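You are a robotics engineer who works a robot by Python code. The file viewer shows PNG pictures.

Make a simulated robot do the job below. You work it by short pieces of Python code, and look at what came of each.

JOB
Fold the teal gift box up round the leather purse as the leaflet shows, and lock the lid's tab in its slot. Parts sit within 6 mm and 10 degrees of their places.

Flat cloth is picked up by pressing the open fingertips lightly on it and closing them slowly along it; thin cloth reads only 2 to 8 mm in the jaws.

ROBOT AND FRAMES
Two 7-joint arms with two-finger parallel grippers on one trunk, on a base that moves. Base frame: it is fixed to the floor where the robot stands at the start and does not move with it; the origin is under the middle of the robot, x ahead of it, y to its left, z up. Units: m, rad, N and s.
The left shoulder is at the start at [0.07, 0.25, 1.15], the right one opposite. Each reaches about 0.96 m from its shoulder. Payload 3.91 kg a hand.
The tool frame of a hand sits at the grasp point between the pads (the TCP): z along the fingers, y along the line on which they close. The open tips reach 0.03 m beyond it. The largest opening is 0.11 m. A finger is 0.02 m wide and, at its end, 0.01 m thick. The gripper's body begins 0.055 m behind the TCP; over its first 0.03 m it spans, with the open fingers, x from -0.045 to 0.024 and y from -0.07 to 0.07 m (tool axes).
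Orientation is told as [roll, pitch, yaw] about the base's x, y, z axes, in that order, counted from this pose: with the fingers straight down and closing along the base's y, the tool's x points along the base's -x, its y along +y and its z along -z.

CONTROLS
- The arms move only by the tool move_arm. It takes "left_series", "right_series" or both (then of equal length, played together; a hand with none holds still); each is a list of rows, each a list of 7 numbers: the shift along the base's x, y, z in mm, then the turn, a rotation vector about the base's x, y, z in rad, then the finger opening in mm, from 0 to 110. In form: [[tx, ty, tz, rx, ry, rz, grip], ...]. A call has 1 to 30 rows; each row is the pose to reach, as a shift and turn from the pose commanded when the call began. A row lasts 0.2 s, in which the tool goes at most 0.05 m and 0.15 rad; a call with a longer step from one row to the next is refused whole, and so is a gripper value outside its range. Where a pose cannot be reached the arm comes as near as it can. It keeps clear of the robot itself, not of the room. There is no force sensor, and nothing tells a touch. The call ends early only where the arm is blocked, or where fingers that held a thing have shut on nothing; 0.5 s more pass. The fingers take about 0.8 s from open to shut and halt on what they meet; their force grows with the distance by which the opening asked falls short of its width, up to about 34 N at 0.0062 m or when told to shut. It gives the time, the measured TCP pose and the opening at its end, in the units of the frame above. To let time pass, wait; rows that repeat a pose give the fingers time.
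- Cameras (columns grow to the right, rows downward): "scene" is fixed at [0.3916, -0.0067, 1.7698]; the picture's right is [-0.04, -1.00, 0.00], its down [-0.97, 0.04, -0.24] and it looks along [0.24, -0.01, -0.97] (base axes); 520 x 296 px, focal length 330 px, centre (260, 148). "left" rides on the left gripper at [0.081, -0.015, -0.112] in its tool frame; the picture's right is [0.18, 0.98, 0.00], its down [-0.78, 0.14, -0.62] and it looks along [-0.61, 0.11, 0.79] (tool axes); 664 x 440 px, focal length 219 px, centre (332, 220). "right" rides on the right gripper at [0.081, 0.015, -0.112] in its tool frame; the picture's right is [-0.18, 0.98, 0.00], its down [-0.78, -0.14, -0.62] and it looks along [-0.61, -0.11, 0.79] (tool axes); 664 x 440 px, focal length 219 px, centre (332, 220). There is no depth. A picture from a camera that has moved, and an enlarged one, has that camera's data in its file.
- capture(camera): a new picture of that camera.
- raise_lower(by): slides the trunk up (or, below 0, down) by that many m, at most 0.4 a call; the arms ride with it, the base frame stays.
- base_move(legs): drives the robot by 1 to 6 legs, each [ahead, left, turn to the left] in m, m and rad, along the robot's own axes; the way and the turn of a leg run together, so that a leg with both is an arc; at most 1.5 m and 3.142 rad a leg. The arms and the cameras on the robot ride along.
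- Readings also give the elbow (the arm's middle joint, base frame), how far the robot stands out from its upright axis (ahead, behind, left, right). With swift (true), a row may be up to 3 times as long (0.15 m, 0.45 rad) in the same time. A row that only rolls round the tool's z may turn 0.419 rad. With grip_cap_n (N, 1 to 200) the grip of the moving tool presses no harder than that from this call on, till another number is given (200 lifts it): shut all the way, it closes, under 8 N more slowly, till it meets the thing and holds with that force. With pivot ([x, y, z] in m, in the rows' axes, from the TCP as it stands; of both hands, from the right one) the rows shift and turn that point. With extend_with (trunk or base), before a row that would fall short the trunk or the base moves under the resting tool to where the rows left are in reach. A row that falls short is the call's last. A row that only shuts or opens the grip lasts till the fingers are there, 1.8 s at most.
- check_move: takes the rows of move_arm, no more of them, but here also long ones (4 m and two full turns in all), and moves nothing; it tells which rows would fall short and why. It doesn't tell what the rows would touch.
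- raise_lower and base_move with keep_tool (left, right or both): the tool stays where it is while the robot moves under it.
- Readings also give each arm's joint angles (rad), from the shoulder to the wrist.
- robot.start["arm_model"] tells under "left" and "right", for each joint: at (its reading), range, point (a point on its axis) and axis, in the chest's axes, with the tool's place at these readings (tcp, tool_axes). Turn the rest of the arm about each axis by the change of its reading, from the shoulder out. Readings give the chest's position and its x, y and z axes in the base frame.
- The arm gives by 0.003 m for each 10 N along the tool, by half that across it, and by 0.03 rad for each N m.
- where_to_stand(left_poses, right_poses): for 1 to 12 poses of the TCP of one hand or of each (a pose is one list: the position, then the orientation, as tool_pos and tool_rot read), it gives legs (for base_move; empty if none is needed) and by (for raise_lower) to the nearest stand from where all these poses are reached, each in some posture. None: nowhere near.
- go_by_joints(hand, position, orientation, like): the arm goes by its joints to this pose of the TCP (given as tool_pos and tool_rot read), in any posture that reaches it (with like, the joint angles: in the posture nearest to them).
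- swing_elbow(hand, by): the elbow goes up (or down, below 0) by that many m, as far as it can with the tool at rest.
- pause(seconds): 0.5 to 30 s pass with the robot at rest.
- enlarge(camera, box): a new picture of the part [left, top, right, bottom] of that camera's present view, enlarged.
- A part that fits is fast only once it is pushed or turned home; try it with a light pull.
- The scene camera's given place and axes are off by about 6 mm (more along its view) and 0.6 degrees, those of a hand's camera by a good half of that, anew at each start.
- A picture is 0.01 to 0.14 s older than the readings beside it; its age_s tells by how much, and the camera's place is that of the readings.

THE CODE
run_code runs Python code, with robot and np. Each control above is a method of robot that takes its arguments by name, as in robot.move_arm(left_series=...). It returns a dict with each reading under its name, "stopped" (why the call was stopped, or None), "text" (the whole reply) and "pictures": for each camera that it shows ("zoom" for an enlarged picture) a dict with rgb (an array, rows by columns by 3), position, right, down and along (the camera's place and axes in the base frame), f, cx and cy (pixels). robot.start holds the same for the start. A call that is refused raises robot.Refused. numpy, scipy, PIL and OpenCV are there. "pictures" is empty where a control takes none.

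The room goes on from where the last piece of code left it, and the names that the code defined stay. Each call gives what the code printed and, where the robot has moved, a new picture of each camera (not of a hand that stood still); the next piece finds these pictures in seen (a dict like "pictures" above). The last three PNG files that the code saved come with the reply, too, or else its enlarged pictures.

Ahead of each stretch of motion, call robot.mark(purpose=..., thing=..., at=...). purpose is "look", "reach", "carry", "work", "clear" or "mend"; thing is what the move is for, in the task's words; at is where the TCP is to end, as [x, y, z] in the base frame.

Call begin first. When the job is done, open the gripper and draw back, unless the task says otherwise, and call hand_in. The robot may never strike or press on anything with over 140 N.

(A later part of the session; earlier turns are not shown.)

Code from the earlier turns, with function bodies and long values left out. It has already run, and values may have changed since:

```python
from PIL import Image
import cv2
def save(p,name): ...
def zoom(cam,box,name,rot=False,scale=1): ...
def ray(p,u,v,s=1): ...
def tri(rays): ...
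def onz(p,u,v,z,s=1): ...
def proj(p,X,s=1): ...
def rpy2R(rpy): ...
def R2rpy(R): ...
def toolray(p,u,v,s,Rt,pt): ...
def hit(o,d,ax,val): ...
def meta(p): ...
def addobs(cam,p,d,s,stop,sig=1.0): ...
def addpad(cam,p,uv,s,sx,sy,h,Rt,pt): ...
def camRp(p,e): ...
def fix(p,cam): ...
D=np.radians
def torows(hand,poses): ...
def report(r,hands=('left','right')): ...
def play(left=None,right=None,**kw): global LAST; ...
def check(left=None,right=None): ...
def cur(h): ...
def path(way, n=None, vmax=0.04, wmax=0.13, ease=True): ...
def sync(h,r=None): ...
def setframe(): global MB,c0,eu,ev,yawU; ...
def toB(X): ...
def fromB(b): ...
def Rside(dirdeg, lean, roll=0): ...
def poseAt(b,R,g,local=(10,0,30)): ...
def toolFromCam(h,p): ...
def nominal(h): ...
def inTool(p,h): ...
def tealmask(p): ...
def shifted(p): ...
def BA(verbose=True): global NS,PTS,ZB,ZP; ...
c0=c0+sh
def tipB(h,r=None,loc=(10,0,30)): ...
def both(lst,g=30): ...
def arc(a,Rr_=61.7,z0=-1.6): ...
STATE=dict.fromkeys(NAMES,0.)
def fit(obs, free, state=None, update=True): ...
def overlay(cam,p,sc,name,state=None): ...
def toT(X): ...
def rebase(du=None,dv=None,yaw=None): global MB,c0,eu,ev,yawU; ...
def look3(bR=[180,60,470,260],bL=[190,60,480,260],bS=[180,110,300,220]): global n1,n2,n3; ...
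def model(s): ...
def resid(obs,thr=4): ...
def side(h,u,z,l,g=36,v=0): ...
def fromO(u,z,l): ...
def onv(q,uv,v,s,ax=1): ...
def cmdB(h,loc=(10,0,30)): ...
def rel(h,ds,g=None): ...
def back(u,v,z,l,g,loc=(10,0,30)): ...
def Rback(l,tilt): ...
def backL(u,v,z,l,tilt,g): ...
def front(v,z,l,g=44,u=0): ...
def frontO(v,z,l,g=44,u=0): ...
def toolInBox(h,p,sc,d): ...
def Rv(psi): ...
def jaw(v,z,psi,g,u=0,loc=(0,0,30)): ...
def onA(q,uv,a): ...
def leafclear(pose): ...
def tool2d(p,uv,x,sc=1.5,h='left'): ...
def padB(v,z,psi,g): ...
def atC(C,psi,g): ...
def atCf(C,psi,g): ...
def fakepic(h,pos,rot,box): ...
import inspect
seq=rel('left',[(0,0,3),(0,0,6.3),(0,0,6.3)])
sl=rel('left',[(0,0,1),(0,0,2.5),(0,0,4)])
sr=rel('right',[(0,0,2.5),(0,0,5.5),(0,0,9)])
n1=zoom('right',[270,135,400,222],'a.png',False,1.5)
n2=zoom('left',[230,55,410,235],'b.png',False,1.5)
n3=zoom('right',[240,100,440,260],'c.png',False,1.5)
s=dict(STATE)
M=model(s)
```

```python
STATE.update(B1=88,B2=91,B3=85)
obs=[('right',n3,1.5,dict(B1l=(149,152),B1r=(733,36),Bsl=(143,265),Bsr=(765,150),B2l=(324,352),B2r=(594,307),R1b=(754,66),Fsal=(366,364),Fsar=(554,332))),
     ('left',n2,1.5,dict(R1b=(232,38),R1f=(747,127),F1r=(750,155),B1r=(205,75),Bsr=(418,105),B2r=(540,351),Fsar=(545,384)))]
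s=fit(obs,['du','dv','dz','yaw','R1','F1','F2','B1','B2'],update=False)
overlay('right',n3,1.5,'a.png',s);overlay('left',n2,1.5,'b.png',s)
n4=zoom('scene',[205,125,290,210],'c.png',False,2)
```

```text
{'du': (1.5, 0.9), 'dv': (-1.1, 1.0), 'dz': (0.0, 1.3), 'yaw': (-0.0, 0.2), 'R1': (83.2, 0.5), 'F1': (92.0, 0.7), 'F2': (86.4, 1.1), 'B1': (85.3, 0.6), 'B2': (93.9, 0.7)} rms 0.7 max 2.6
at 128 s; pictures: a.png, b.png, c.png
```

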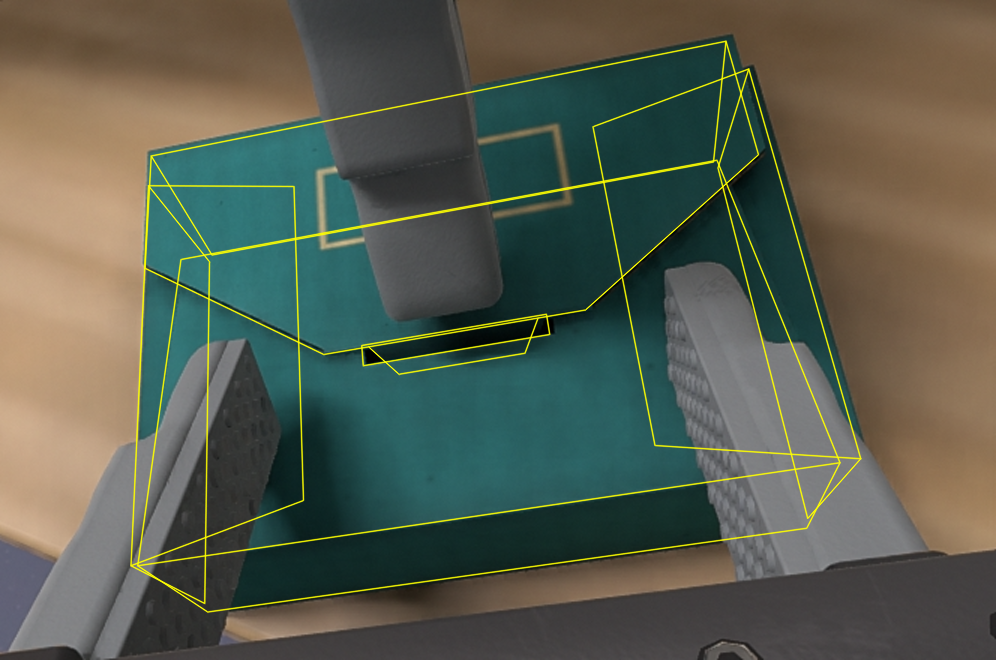

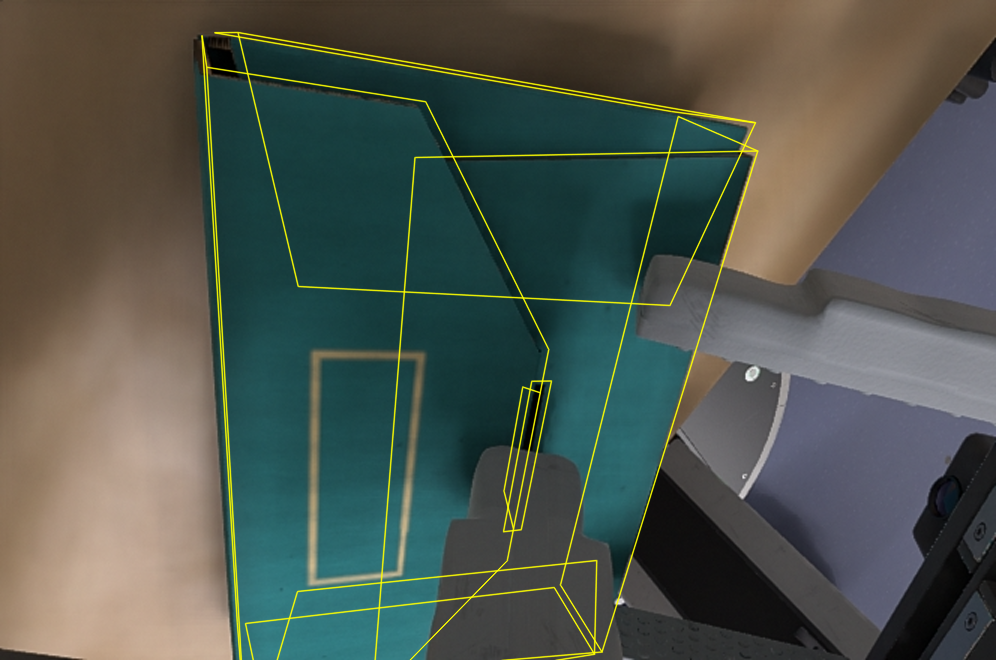

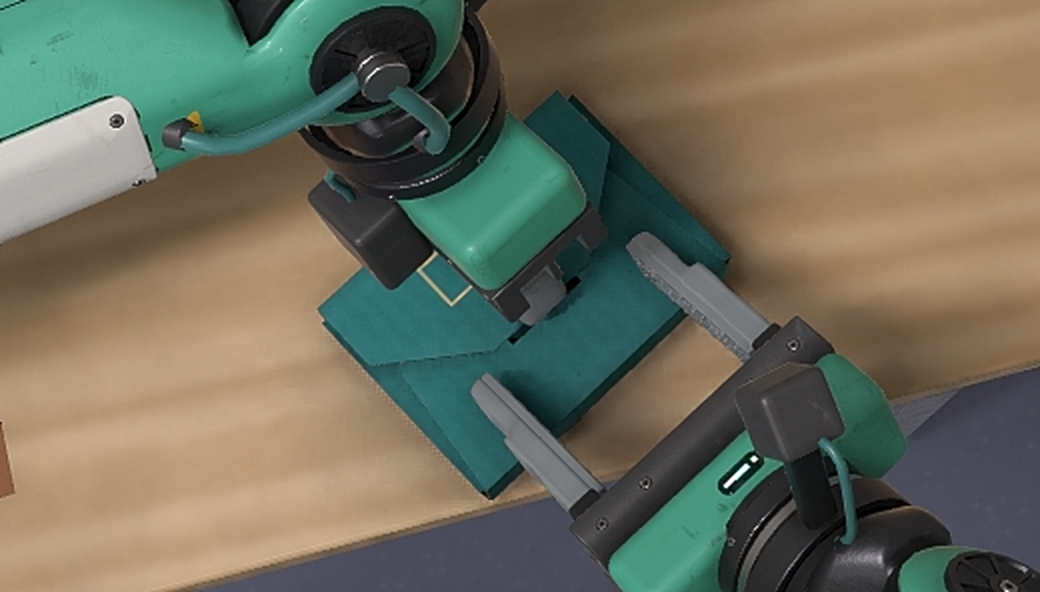

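```python
k1=zoom('left',[222,52,282,92],'a.png',False,1.5)
k2=zoom('left',[350,72,410,112],'b.png',False,1.5)
k3=zoom('right',[370,100,430,150],'c.png',False,1.5)
print(toB(fix(k1,'left')['position']),toB(fix(k3,'right')['position']),k1['f'],k1['rgb'].shape)
```

```text
[ 83.1972  61.8211 170.2773] [  18.3296 -104.6776  181.3634] 2412.4 (440, 664, 3)
at 128 s; pictures: a.png, b.png, c.png
```

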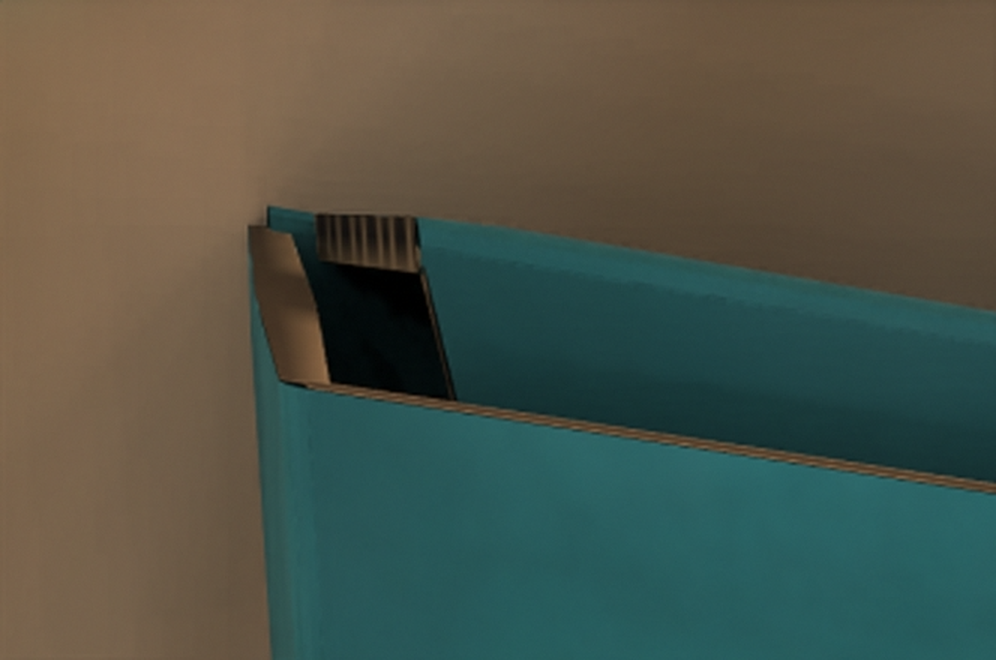

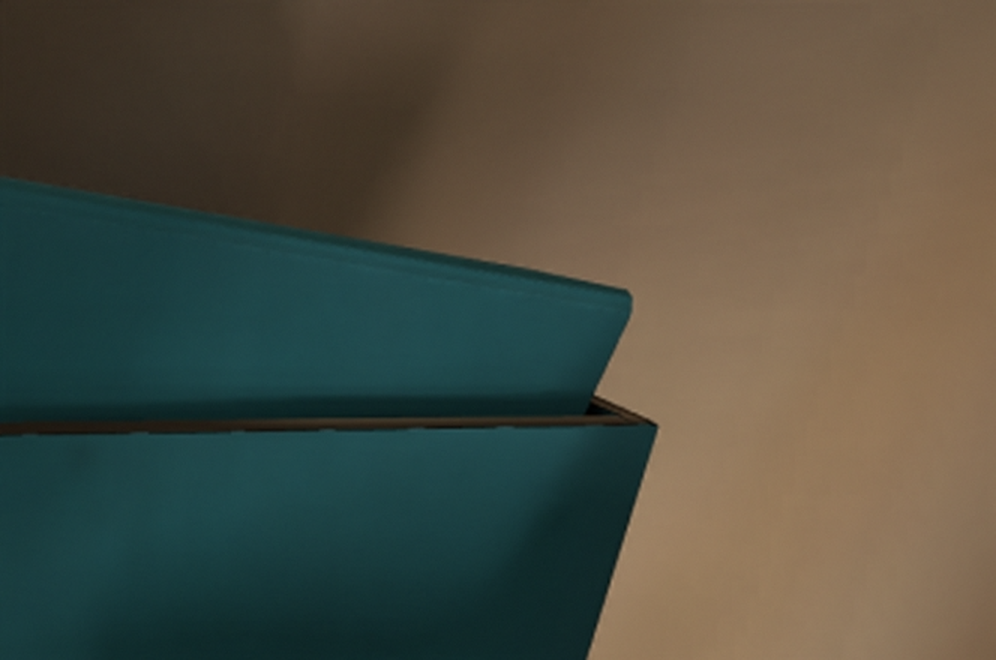

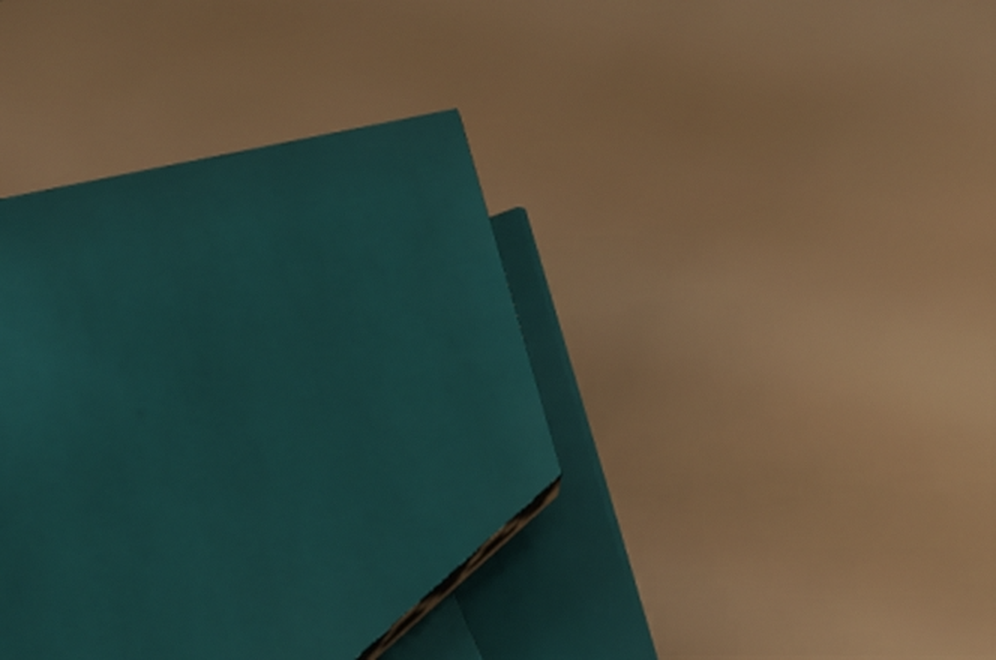

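```python
def atz(p,cam,uv,z,sc=1.5):
    q=fix(p,cam);d=np.array(q['along'])+np.array(q['right'])*(uv[0]/sc-q['cx'])/q['f']+np.array(q['down'])*(uv[1]/sc-q['cy'])/q['f']
    o=toB(np.array(q['position']));d=toB(np.array(q['position'])+d)-o
    return o+d*(z-o[2])/d[2]
for nm,uv,z in [('Rin top',(420,273),29),('Rin bot',(318,260),0),('Rout top',(415,216),29),('Rout bot',(317,214),0),('Bin top',(330,383),33),('Bin bot',(295,233),0),('Bout top',(280,379),33),('Bout bot',(250,225),0)]:
    print(nm,np.round(atz(k1,'left',uv,z),1))
```

```text
Rin top [67.1 45.1 29. ]
Rin bot [63.6 45.2  0. ]
Rout top [68.5 45.1 29. ]
Rout bot [65.1 45.1  0. ]
Bin top [64.3 48.3 33. ]
Bin bot [64.4 45.9  0. ]
Bout top [64.2 49.7 33. ]
Bout bot [64.4 47.5  0. ]
at 128 s; pictures: none, as the robot has not moved
```

```python
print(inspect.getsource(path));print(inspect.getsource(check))
tgt=frontO(-85,125,50,70,45)
sr=path([cur('right'),rel('right',[(3,-12,28)])[0],tgt],0.12)
print(len(sr))
check(right=sr)
```

```text
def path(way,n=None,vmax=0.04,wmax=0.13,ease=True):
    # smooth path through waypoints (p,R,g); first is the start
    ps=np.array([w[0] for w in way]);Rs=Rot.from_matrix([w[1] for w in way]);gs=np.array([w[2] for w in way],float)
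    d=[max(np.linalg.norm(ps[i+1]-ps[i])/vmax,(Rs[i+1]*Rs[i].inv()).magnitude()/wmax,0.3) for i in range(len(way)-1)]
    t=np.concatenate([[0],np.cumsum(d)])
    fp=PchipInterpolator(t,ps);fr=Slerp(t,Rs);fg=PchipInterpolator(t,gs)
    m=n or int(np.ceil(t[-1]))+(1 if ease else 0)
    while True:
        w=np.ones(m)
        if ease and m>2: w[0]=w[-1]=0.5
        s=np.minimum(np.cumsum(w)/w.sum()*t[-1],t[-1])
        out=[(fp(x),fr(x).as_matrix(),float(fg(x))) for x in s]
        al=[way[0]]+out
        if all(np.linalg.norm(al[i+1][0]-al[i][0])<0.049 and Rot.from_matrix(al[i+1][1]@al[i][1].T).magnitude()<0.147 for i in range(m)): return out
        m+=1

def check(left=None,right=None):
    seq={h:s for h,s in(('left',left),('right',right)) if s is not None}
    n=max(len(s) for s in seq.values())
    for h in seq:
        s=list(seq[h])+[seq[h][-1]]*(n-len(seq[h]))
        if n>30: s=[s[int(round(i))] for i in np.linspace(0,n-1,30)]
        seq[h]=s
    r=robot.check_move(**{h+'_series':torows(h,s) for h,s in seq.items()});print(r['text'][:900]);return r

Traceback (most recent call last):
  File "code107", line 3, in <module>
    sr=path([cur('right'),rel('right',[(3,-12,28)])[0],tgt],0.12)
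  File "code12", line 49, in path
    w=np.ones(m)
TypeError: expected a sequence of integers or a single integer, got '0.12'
at 128 s; pictures: none, as the robot has not moved
```

```python
tgt=frontO(-85,125,48,70,45)
sr=path([cur('right'),rel('right',[(5,-12,28)])[0],tgt],vmax=0.025)
print(len(sr))
_=check(right=sr)
```

```text
6
every row is in reach
at 128 s; pictures: scene
```

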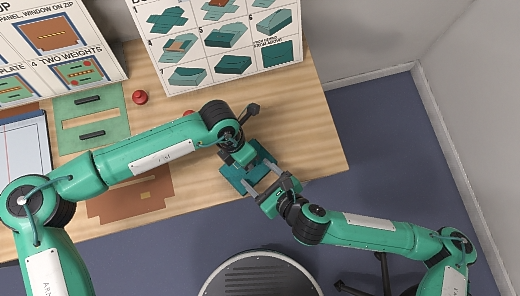

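```python
tgt=frontO(-110,112,48,70,60)
sr=path([cur('right'),rel('right',[(6,-18,22)])[0],tgt],vmax=0.025)
rr=check(right=sr)
if 'every row' in rr['text']:
    robot.mark(purpose='clear',thing="gift box",at=[float(x) for x in sr[-1][0]])
    r=play(right=sr)
    k1=zoom('left',[222,52,282,92],'a.png',False,1.5)
    n2=zoom('left',[220,50,420,260],'b.png',False,1.5)
    n3=zoom('right',[170,50,370,200],'c.png',False,1.5)
```

```text
every row is in reach
right [0.4974, -0.1149, 0.9914] [0.006, 0.841, -2.426] open 0.0694 err mm [ 0.6 -1.5  0.3] mrad [-1. -5. -4.] q [0.979, 0.88, -1.002, 2.396, -2.278, 1.223, 0.672] elbow [0.3, -0.5468, 1.0064]
t 129.7 stopped None chest [0.0041, -0.0011, 1.1468]
at 130 s; pictures: scene, right, a.png, b.png, c.png
```

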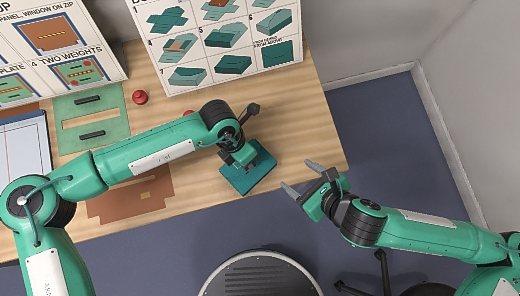

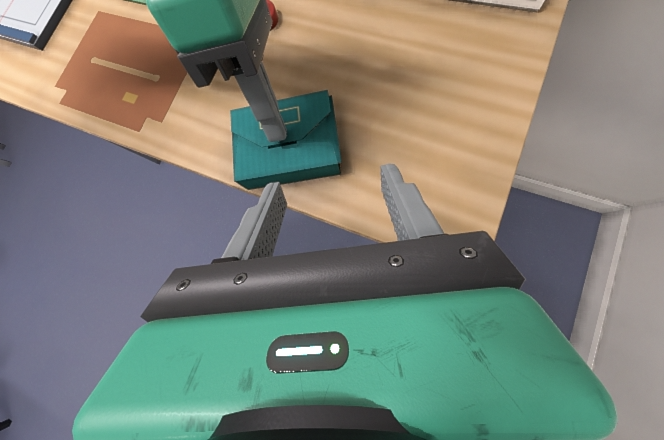

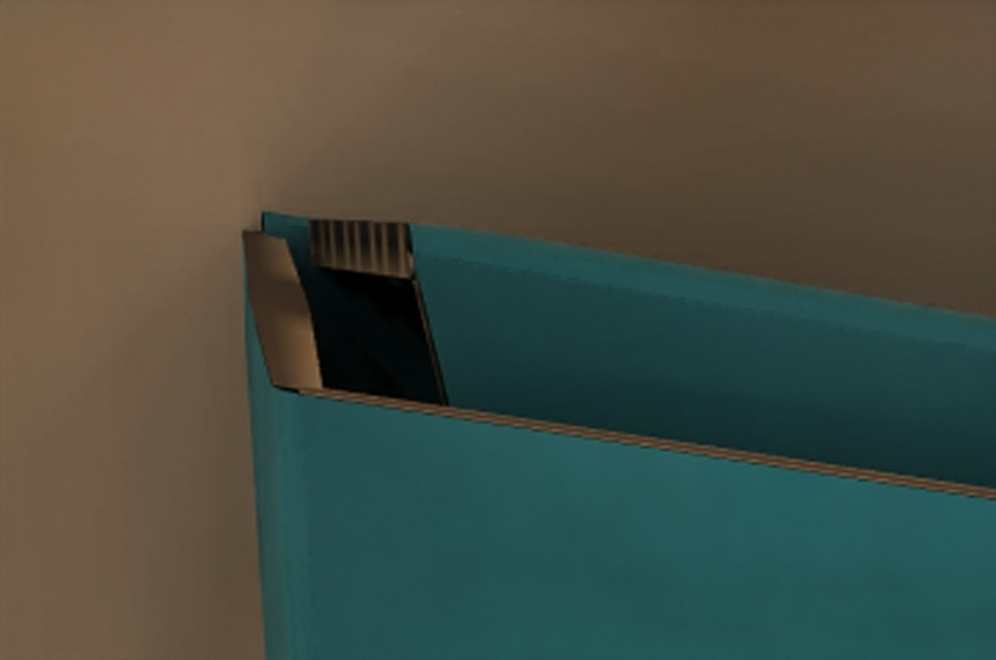

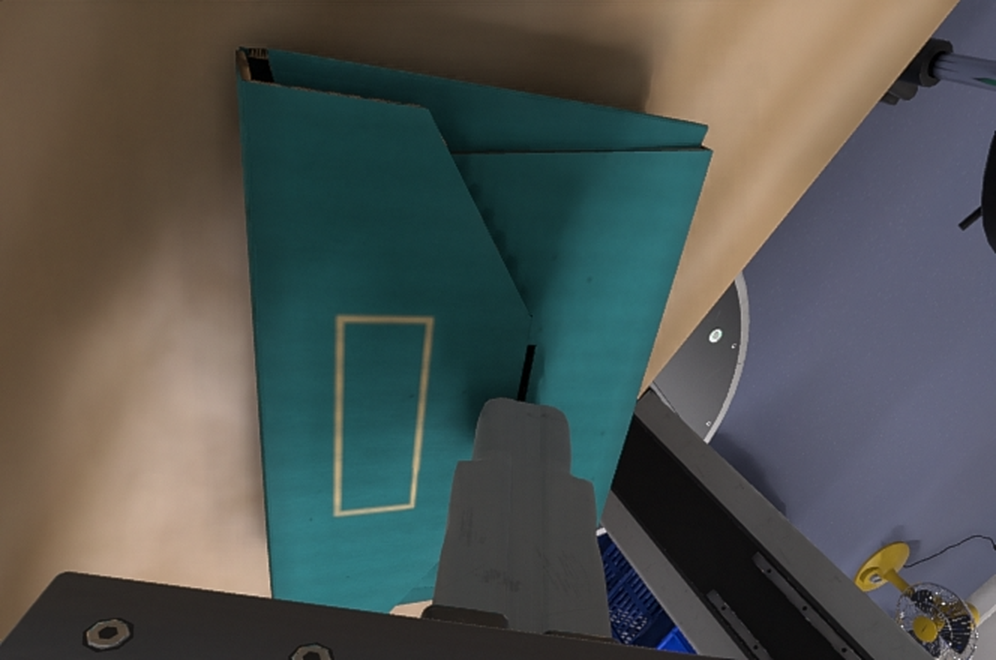

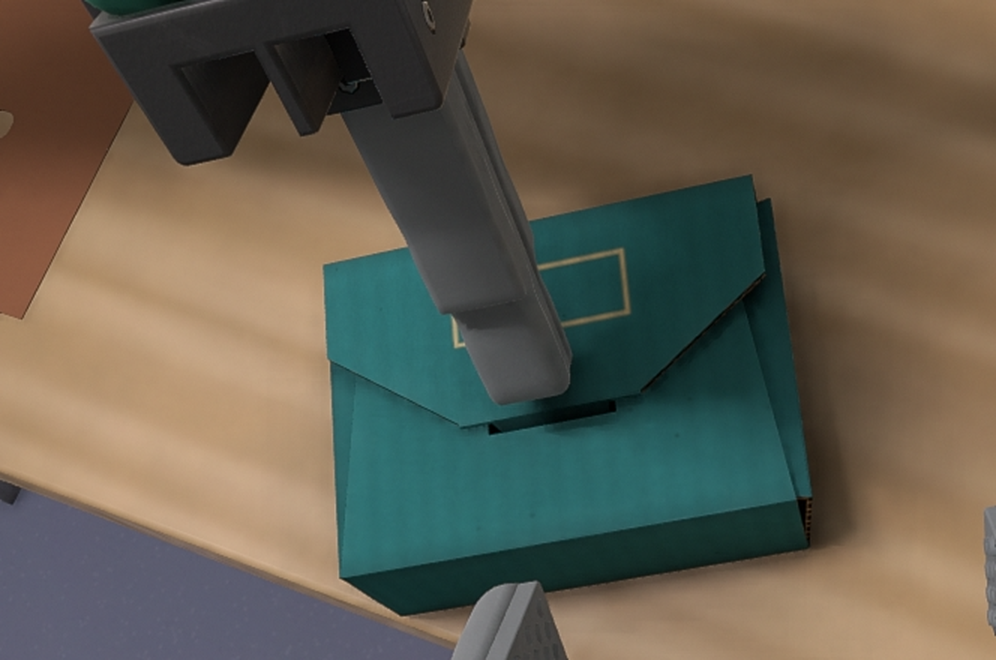

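```python
k4=zoom('right',[315,152,360,182],'a.png',False,1.5)
k5=zoom('scene',[150,20,310,100],'b.png',False,2)
k6=zoom('right',[220,165,265,195],'c.png',False,1.5)
```

```text
at 130 s; pictures: a.png, b.png, c.png
```

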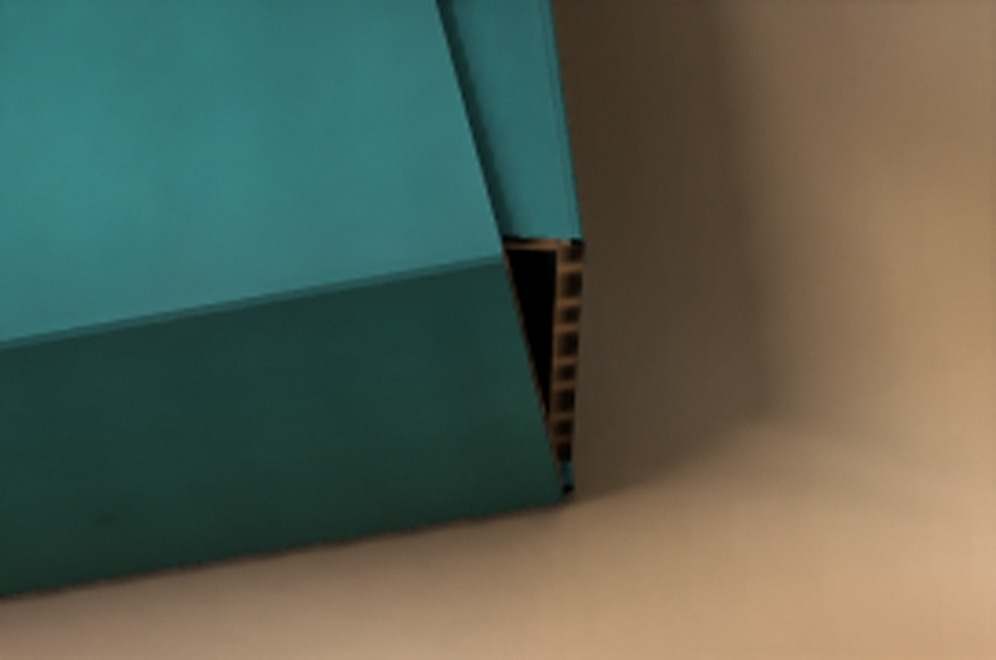

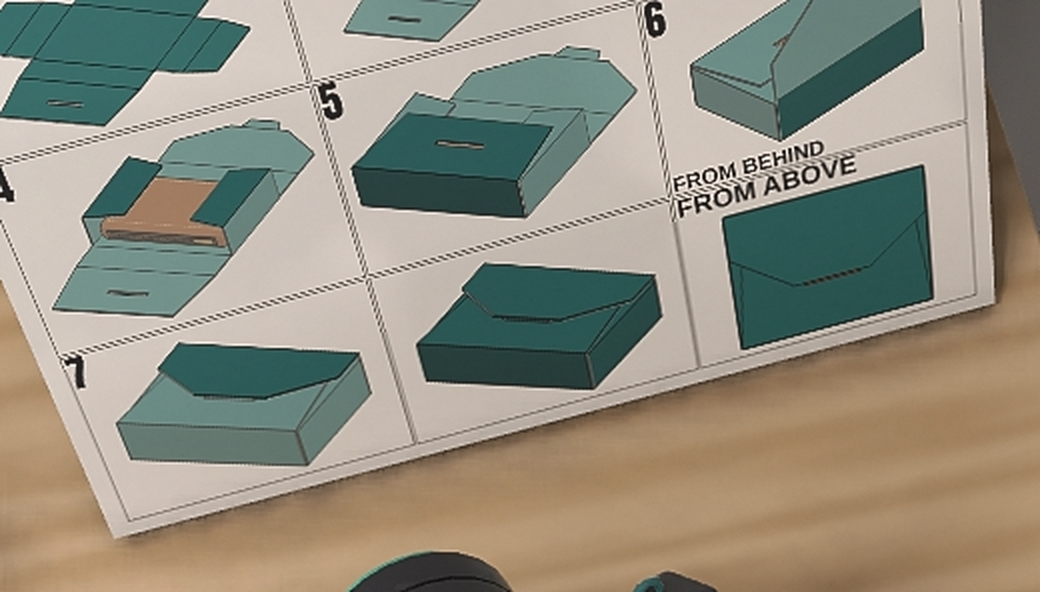

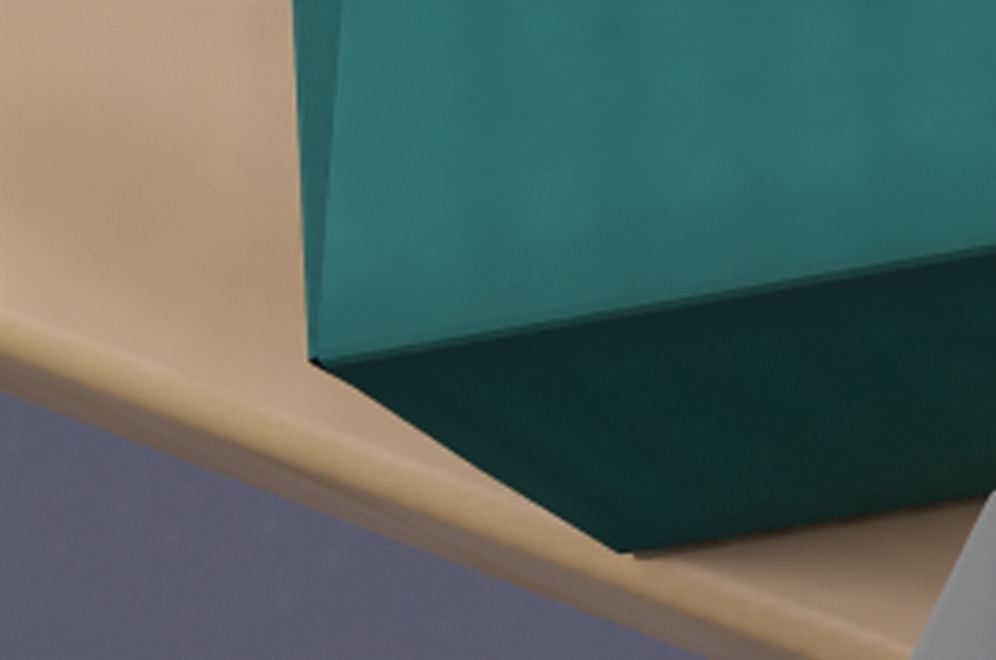

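```python
def atv(p,cam,uv,v,sc=1.5):
    q=fix(p,cam);d=np.array(q['along'])+np.array(q['right'])*(uv[0]/sc-q['cx'])/q['f']+np.array(q['down'])*(uv[1]/sc-q['cy'])/q['f']
    o=toB(np.array(q['position']));d=toB(np.array(q['position'])+d)-o
    return o+d*(v-o[1])/d[1]
a,b=atv(k4,'right',(583,245),-46.3),atv(k4,'right',(571,460),-46.3);print(a,b,np.degrees(np.arctan2(a[0]-b[0],a[2]-b[2])))
a,b=atv(k4,'right',(503,262),-48.5),atv(k4,'right',(565,503),-49.5);print(a,b,np.degrees(np.arctan2(a[0]-b[0],a[2]-b[2])))
im=np.asarray(n1['rgb']).astype(float)
def crop(im,x0,y0,x1,y1,s):
    c=np.clip((im[y0:y1,x0:x1]/255)**0.6*330,0,255).astype(np.uint8)
    return cv2.resize(c,None,fx=s,fy=s,interpolation=cv2.INTER_CUBIC)
Image.fromarray(crop(im,180,235,240,280,16)).save('a.png')
Image.fromarray(crop(im,380,198,440,243,16)).save('b.png')
```

```text
[ 69.6935 -46.3     30.3422] [ 66.3304 -46.3      1.7178] 6.701026810738525
[ 65.6243 -48.5     34.7612] [ 65.7151 -49.5      3.3087] -0.16541515022143882
at 130 s; pictures: a.png, b.png
```

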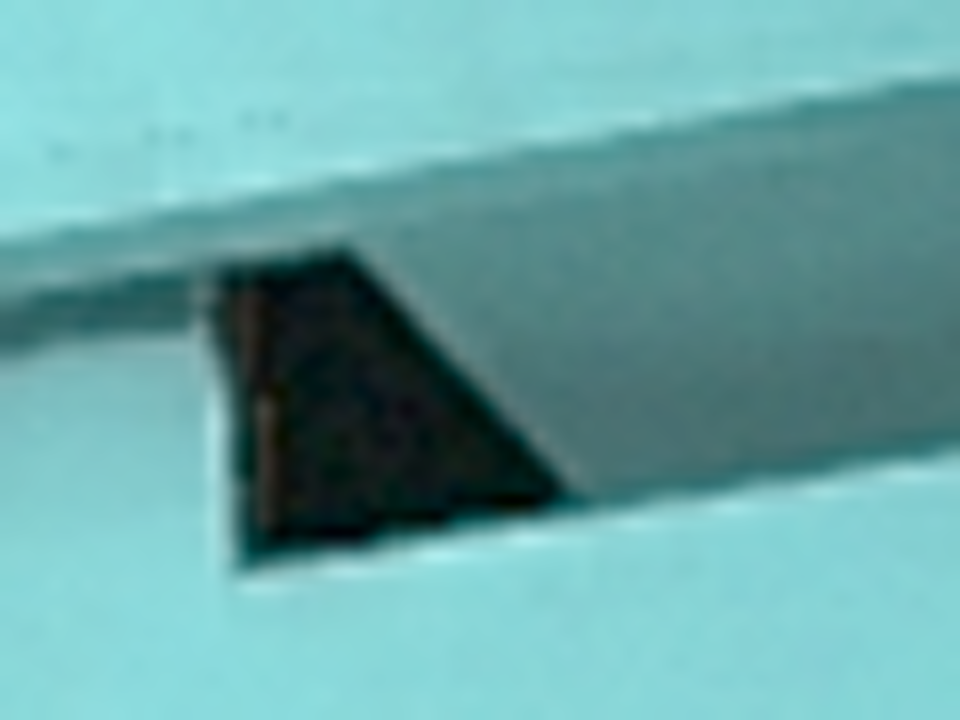

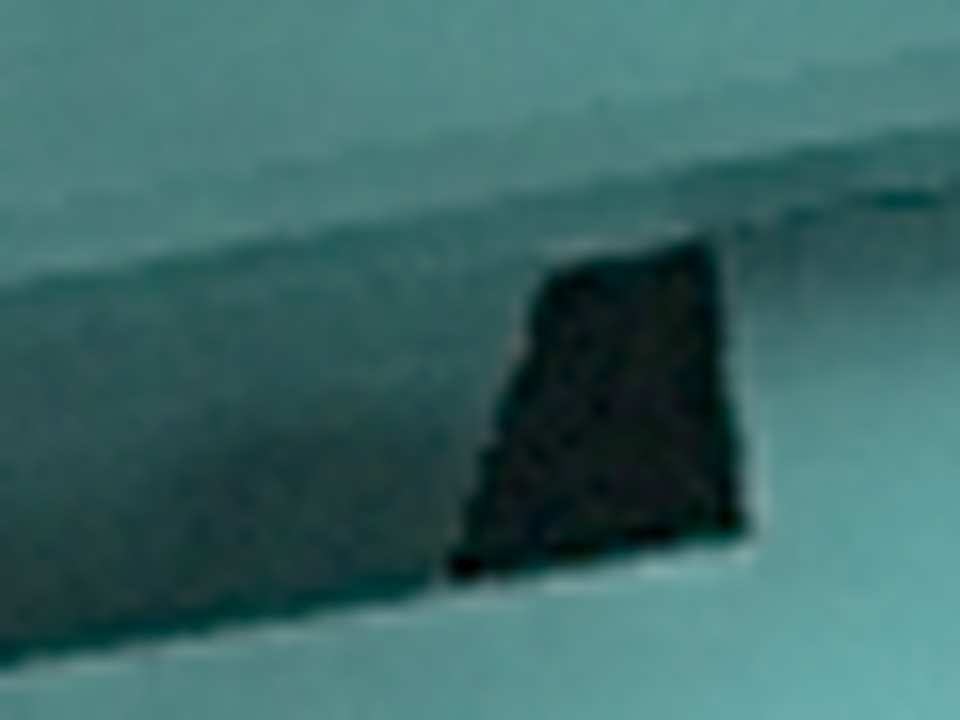

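```python
def rayB(p,cam,uv):
    q=fix(p,cam);d=np.array(q['along'])+np.array(q['right'])*(uv[0]-q['cx'])/q['f']+np.array(q['down'])*(uv[1]-q['cy'])/q['f']
    o=toB(np.array(q['position']));return toB(np.array(q['position'])+d)-o
g=im[...,1]
def edge(rows,x0,x1,sgn):
    pts=[]
    for y in rows:
        seg=g[y,x0:x1];lo=np.median(seg[:3] if sgn>0 else seg[-3:]);hi=np.median(seg[-3:] if sgn>0 else seg[:3])
        f=(seg-lo)/(hi-lo)
        pts.append((x1-f.sum() if sgn>0 else x0+f.sum(),y+.5))
    return np.array(pts)
Lp=edge(range(253,265),199,222,1);Rp=edge(range(217,231),402,421,-1)
for P,s_ in((Lp,1),(Rp,-1)):
    k=np.polyfit(P[:,1],P[:,0],1);print(k[0],np.std(P[:,0]-np.polyval(k,P[:,1])))
    n=np.cross(rayB(n1,'right',(np.polyval(k,P[0,1]),P[0,1])),rayB(n1,'right',(np.polyval(k,P[-1,1]),P[-1,1])));n/=np.linalg.norm(n)
    for tp in(0.33,0.35,0.38):
        al=np.linspace(-20,40,601);res=[abs(n@np.array([s_*tp,-np.sin(D(a)),-np.cos(D(a))])) for a in al]
        print(tp,'forward lean',al[int(np.argmin(res))])
```

```text
0.9559459227706341 0.25762584506067393
0.33 forward lean 10.700000000000003
0.35 forward lean 12.600000000000001
0.38 forward lean 15.399999999999999
-0.3003993123720766 0.5050856971464917
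0.33 forward lean 11.700000000000003
0.35 forward lean 15.100000000000001
0.38 forward lean 20.700000000000003
at 130 s; pictures: none, as the robot has not moved
```

```python
print(n1['f'],n1['cx'],n1['cy'])
sc0=440/73
old=dict(n1);old['f']=219*sc0;old['cx']=332+(332-335)*sc0;old['cy']=(220-135)*sc0
old['position']=np.array(n1['position'])+MB@np.array([-1.0,-0.55,-4.5])/1000
o=toB(np.array(fix(old,'right')['position']));print(o)
def pair(p,uvL,uvR,W,sc=1.5):
    # two points separated by W along u
    o=toB(np.array(fix(p,'right')['position']))
    a=rayB(p,'right',np.array(uvL)/sc);b=rayB(p,'right',np.array(uvR)/sc)
    a/=np.hypot(a[1],a[2]);b/=np.hypot(b[1],b[2])
    t=W/(b[0]-a[0]);m=(a+b)/2
    return o+m*t,t,np.degrees(np.arctan2(m[1],-m[2])),(b[0]-a[0])
print('slot',pair(old,(257,450),(680,379),36.4),pair(old,(254,404),(674,333),36.4))
for nm,rl,rr_,tl,tr in(('t123',(213,239),(630,164),(290,342),(601,288)),('t124',(240,323),(644,254),(314,411),(614,360))):
    R_=pair(old,rl,rr_,33);T_=pair(old,tl,tr,25.8)
    print(nm,R_,T_)
    for Lt in(9.3,9.8,10.3):
        # tip on its ray at distance Lt from root
        da=D(R_[2]-T_[2]);perp=R_[1]*np.sin(da);ang=np.degrees(np.arcsin(perp/Lt));tt=R_[1]*np.cos(da)+Lt*np.cos(D(ang))
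        print('  L',Lt,'lean',round(ang-T_[2],1),'taper',round((33-tt*T_[3])/2/Lt,3))
```

```text
1109.2 316.8 429.9
[  17.3296 -105.2276  176.8634]
slot (array([  2.918 , -14.4494,  33.6608]), np.float64(169.55137102145557), np.float64(32.37120165054777), np.float64(0.21468419736572833)) (array([  3.0189, -10.1555,  34.1122]), np.float64(171.51274107456445), np.float64(33.66356190900681), np.float64(0.21222913103683214))
t123 (array([ 2.9624, -6.3832, 52.0301]), np.float64(159.22808370929607), np.float64(38.37256425058197), np.float64(0.2072498722037524)) (array([  2.8999, -10.1748,  42.1902]), np.float64(164.83901794416252), np.float64(35.21456566000437), np.float64(0.156516341347893))
  L 9.3 lean 35.4 taper 0.41
  L 9.8 lean 28.3 taper 0.379
  L 10.3 lean 23.2 taper 0.353
t124 (array([ 3.0771, -9.6047, 45.0072]), np.float64(162.87975729045192), np.float64(35.94983916152259), np.float64(0.20260344532042396)) (array([  3.0248, -12.2336,  34.7267]), np.float64(169.85501977337998), np.float64(33.19500617278688), np.float64(0.15189424507101573))
  L 9.3 lean 24.1 taper 0.405
  L 9.8 lean 19.8 taper 0.377
  L 10.3 lean 16.3 taper 0.353
at 130 s; pictures: none, as the robot has not moved
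```

```python
p0=robot.start['pictures']['scene']
im0=Image.fromarray(np.asarray(p0['rgb']).astype(np.uint8)).crop((150,90,310,220)).resize((960,780),Image.LANCZOS);im0.save('a.png')
p1=robot.capture(camera='scene')['pictures']['scene']
Image.fromarray(np.asarray(p1['rgb']).astype(np.uint8)).crop((150,90,310,220)).resize((960,780),Image.LANCZOS).save('b.png')
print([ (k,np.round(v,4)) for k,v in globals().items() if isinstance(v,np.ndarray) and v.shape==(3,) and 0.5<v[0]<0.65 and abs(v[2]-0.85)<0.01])
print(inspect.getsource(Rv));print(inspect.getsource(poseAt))
```

```text
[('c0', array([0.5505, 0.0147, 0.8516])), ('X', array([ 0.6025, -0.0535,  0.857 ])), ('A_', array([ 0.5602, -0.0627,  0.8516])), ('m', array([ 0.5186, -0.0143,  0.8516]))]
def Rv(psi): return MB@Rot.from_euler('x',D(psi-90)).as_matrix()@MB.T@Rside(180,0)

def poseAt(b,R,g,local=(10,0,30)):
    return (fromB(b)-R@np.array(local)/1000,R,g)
at 130 s; pictures: a.png, b.png
```

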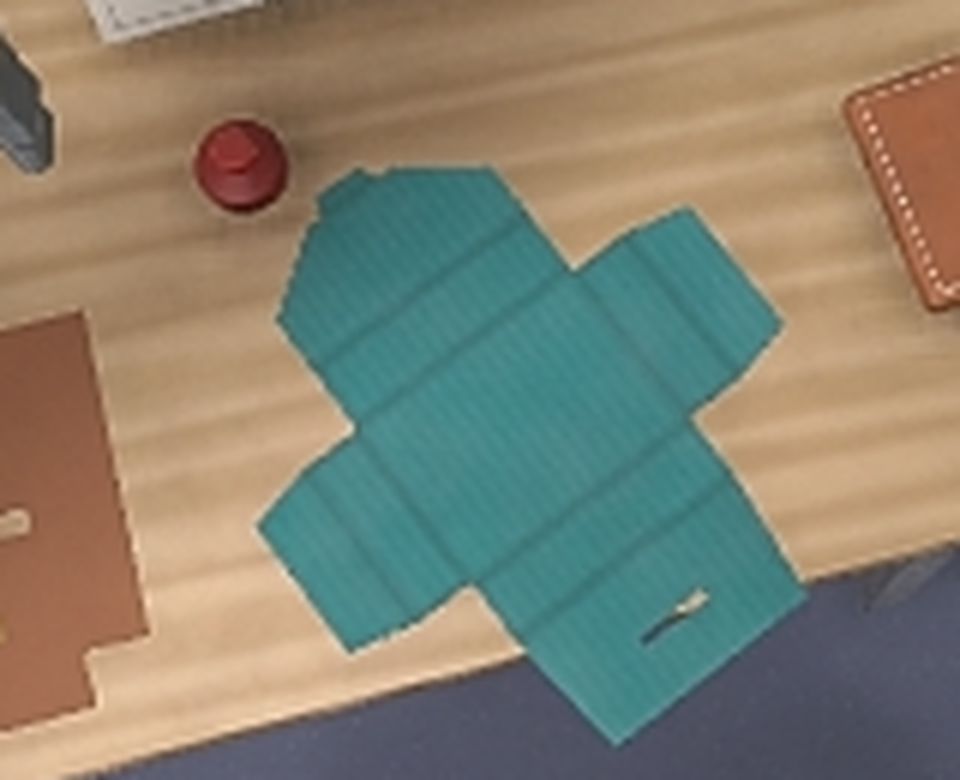

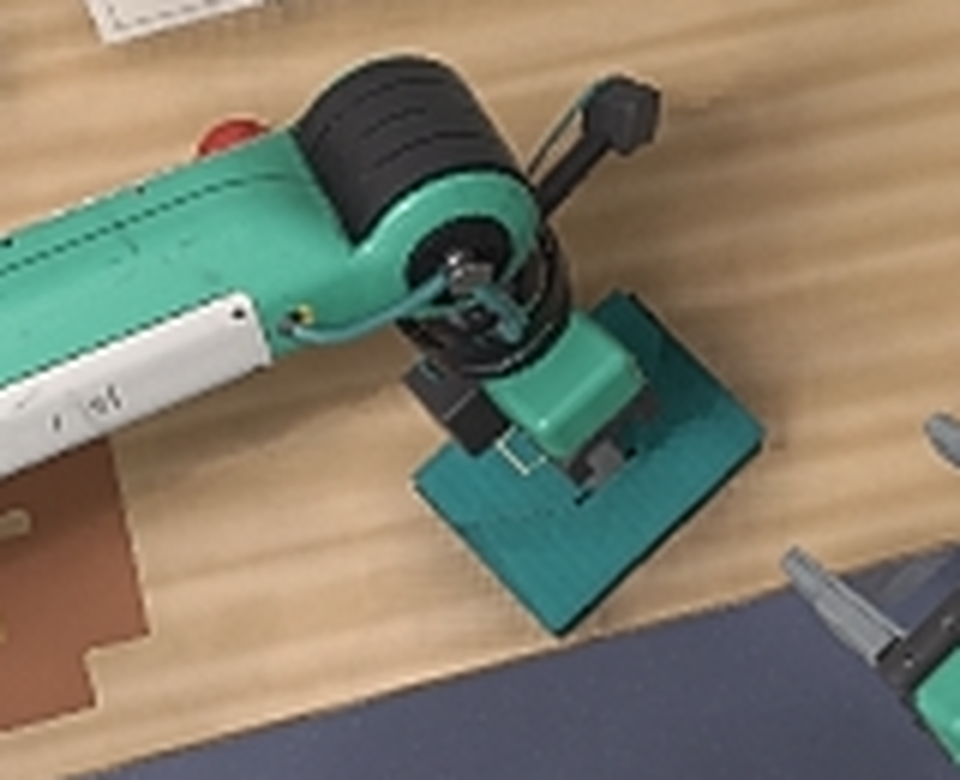

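```python
q=fix(p0,'scene')
cs=[onz(q,150+x/6,90+y/6,c0[2]) for x,y in((356,428),(574,270),(691,418),(471,584))]
cc=np.mean(cs,0);print(cc,toB(cc),np.linalg.norm(cc-c0))
n2=zoom('left',[220,50,420,260],'b.png',False,1.5)
for nm,uv,z in[('back top',(241,80),33),('back top',(271,590),33),('front top',(712,150),31.5),('front top',(601,530),31.5)]:
    print(nm,np.round(atz(n2,'left',uv,z),1))
for nm,uv,z in[('bl',(323,265),34.5),('br',(752,175),34.5),('fl',(340,577),32),('fr',(797,500),32)]:
    print(nm,np.round(atz(n3,'right',uv,z),1))
```

```text
[0.5749 0.0456 0.8516] [-7.2494 38.6839  0.    ] 0.039357337625746475
back top [64.3 49.9 33. ]
back top [-47.3  50.5  33. ]
front top [ 64.3 -45.3  31.5]
front top [-42.6 -47.3  31.5]
bl [-62.2  49.4  34.5]
br [65.6 49.2 34.5]
fl [-62.4 -46.4  32. ]
fr [ 65.8 -46.9  32. ]
at 130 s; pictures: b.png
```

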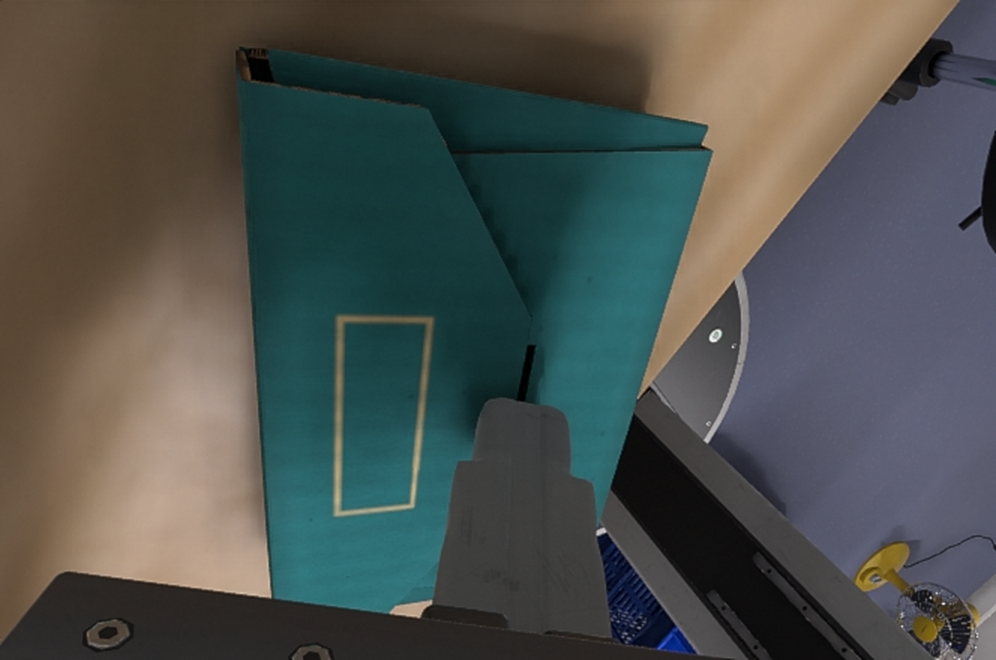

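```python
sl=[jaw(-6,52,70,15,0),jaw(-3,58,77,50,0),jaw(0,58,84,85,0),jaw(1.2,53,89,110,0),jaw(1.3,46,90,110,0),jaw(1.3,41,90,110,0)]
rr=check(left=sl)
if 'every row' in rr['text']:
    robot.mark(purpose='mend',thing="gift box: square the back wall, away from the table's edge",at=[float(x) for x in jaw(1.3,19,90,110,0)[0]])
    r=play(left=sl)
    n2=zoom('left',[190,50,480,260],'b.png',False,1.5)
    n3=zoom('right',[170,50,370,200],'c.png',False,1.5)
    k7=zoom('right',[262,130,302,157],'a.png',False,1.5)
    print(tipB('left',loc=(0,0,30)))
```

```text
every row is in reach
left [0.5528, 0.0159, 0.9234] [0.002, 0.003, 2.288] open 0.11 err mm [1.9 0.1 0.5] mrad [-4. -0.  2.] q [1.738, 0.335, -1.855, 1.723, -1.449, 1.318, 0.494] elbow [0.4494, 0.3638, 1.2047]
t 131.2 stopped None chest [0.0048, -0.0008, 1.1456]
[ 0.7479  2.4669 41.7768]
at 131 s; pictures: scene, left, b.png, c.png, a.png
```

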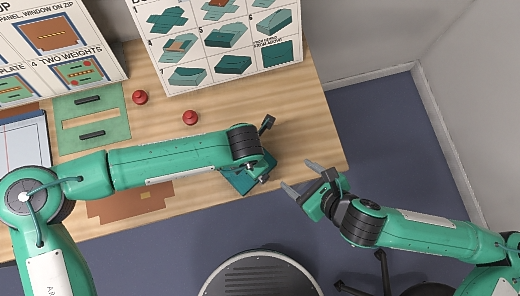

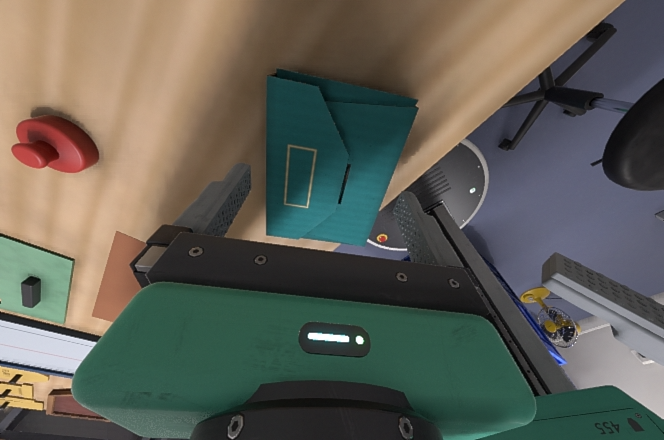

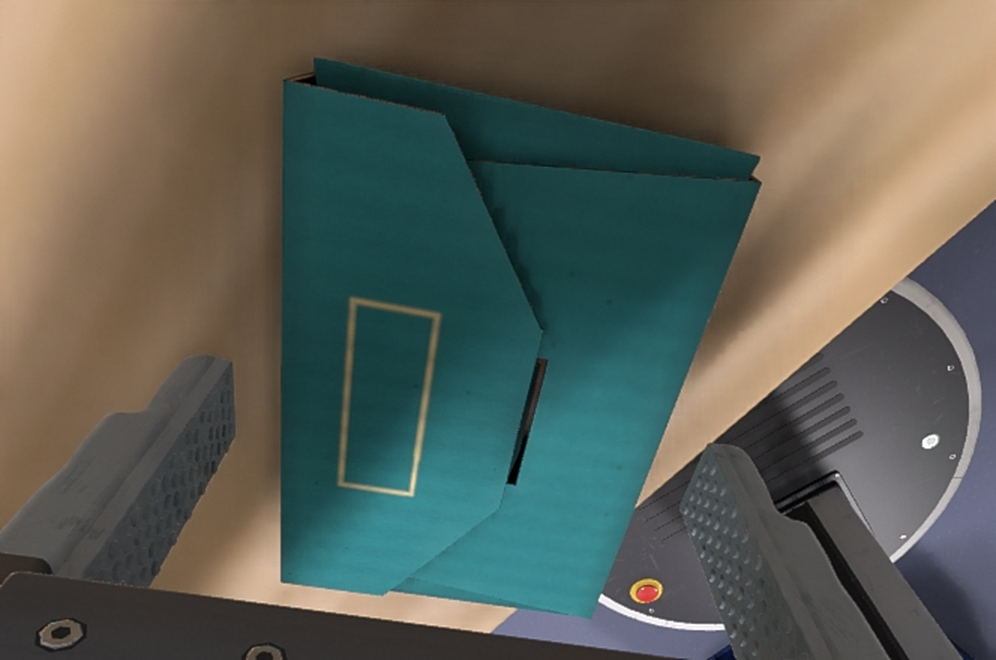

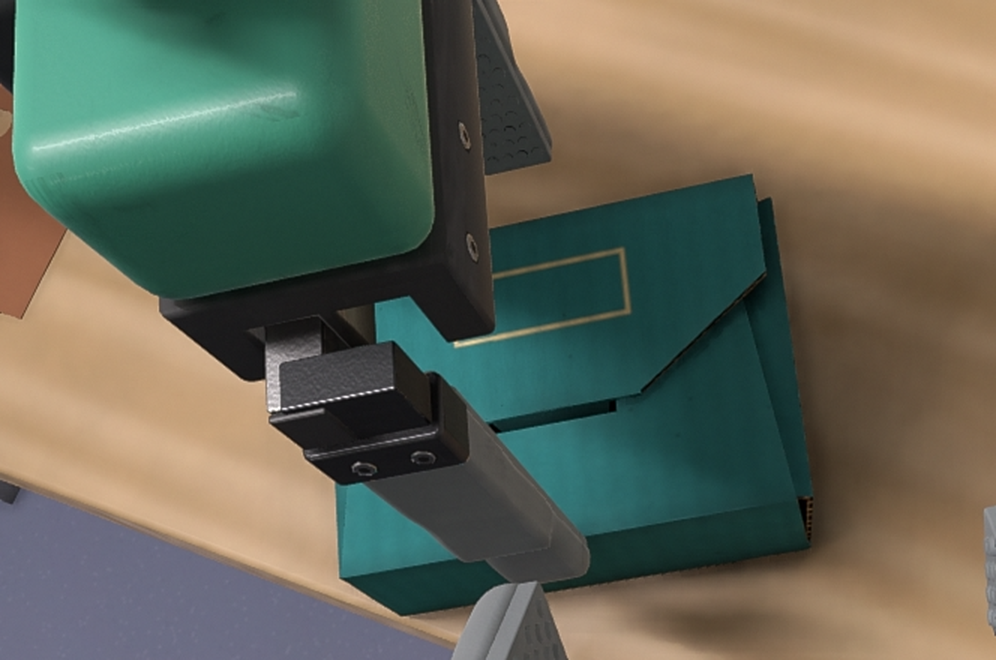

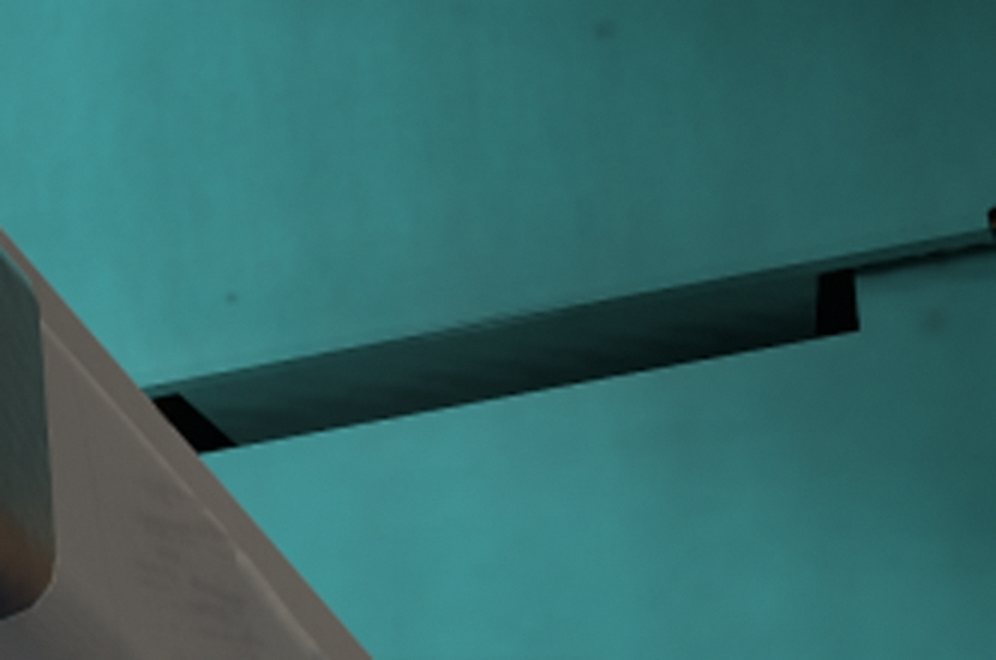

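```python
k8=zoom('left',[318,150,372,215],'a.png',False,1.5)
im=np.asarray(k8['rgb']).astype(float)
Image.fromarray(crop(im,230,60,430,400,3)).save('b.png')
print(toB(fix(k8,'left')['position']),k8['f'])
```

```text
[ 82.6121  13.4634 185.166 ] 1484.6
at 131 s; pictures: a.png, b.png
```

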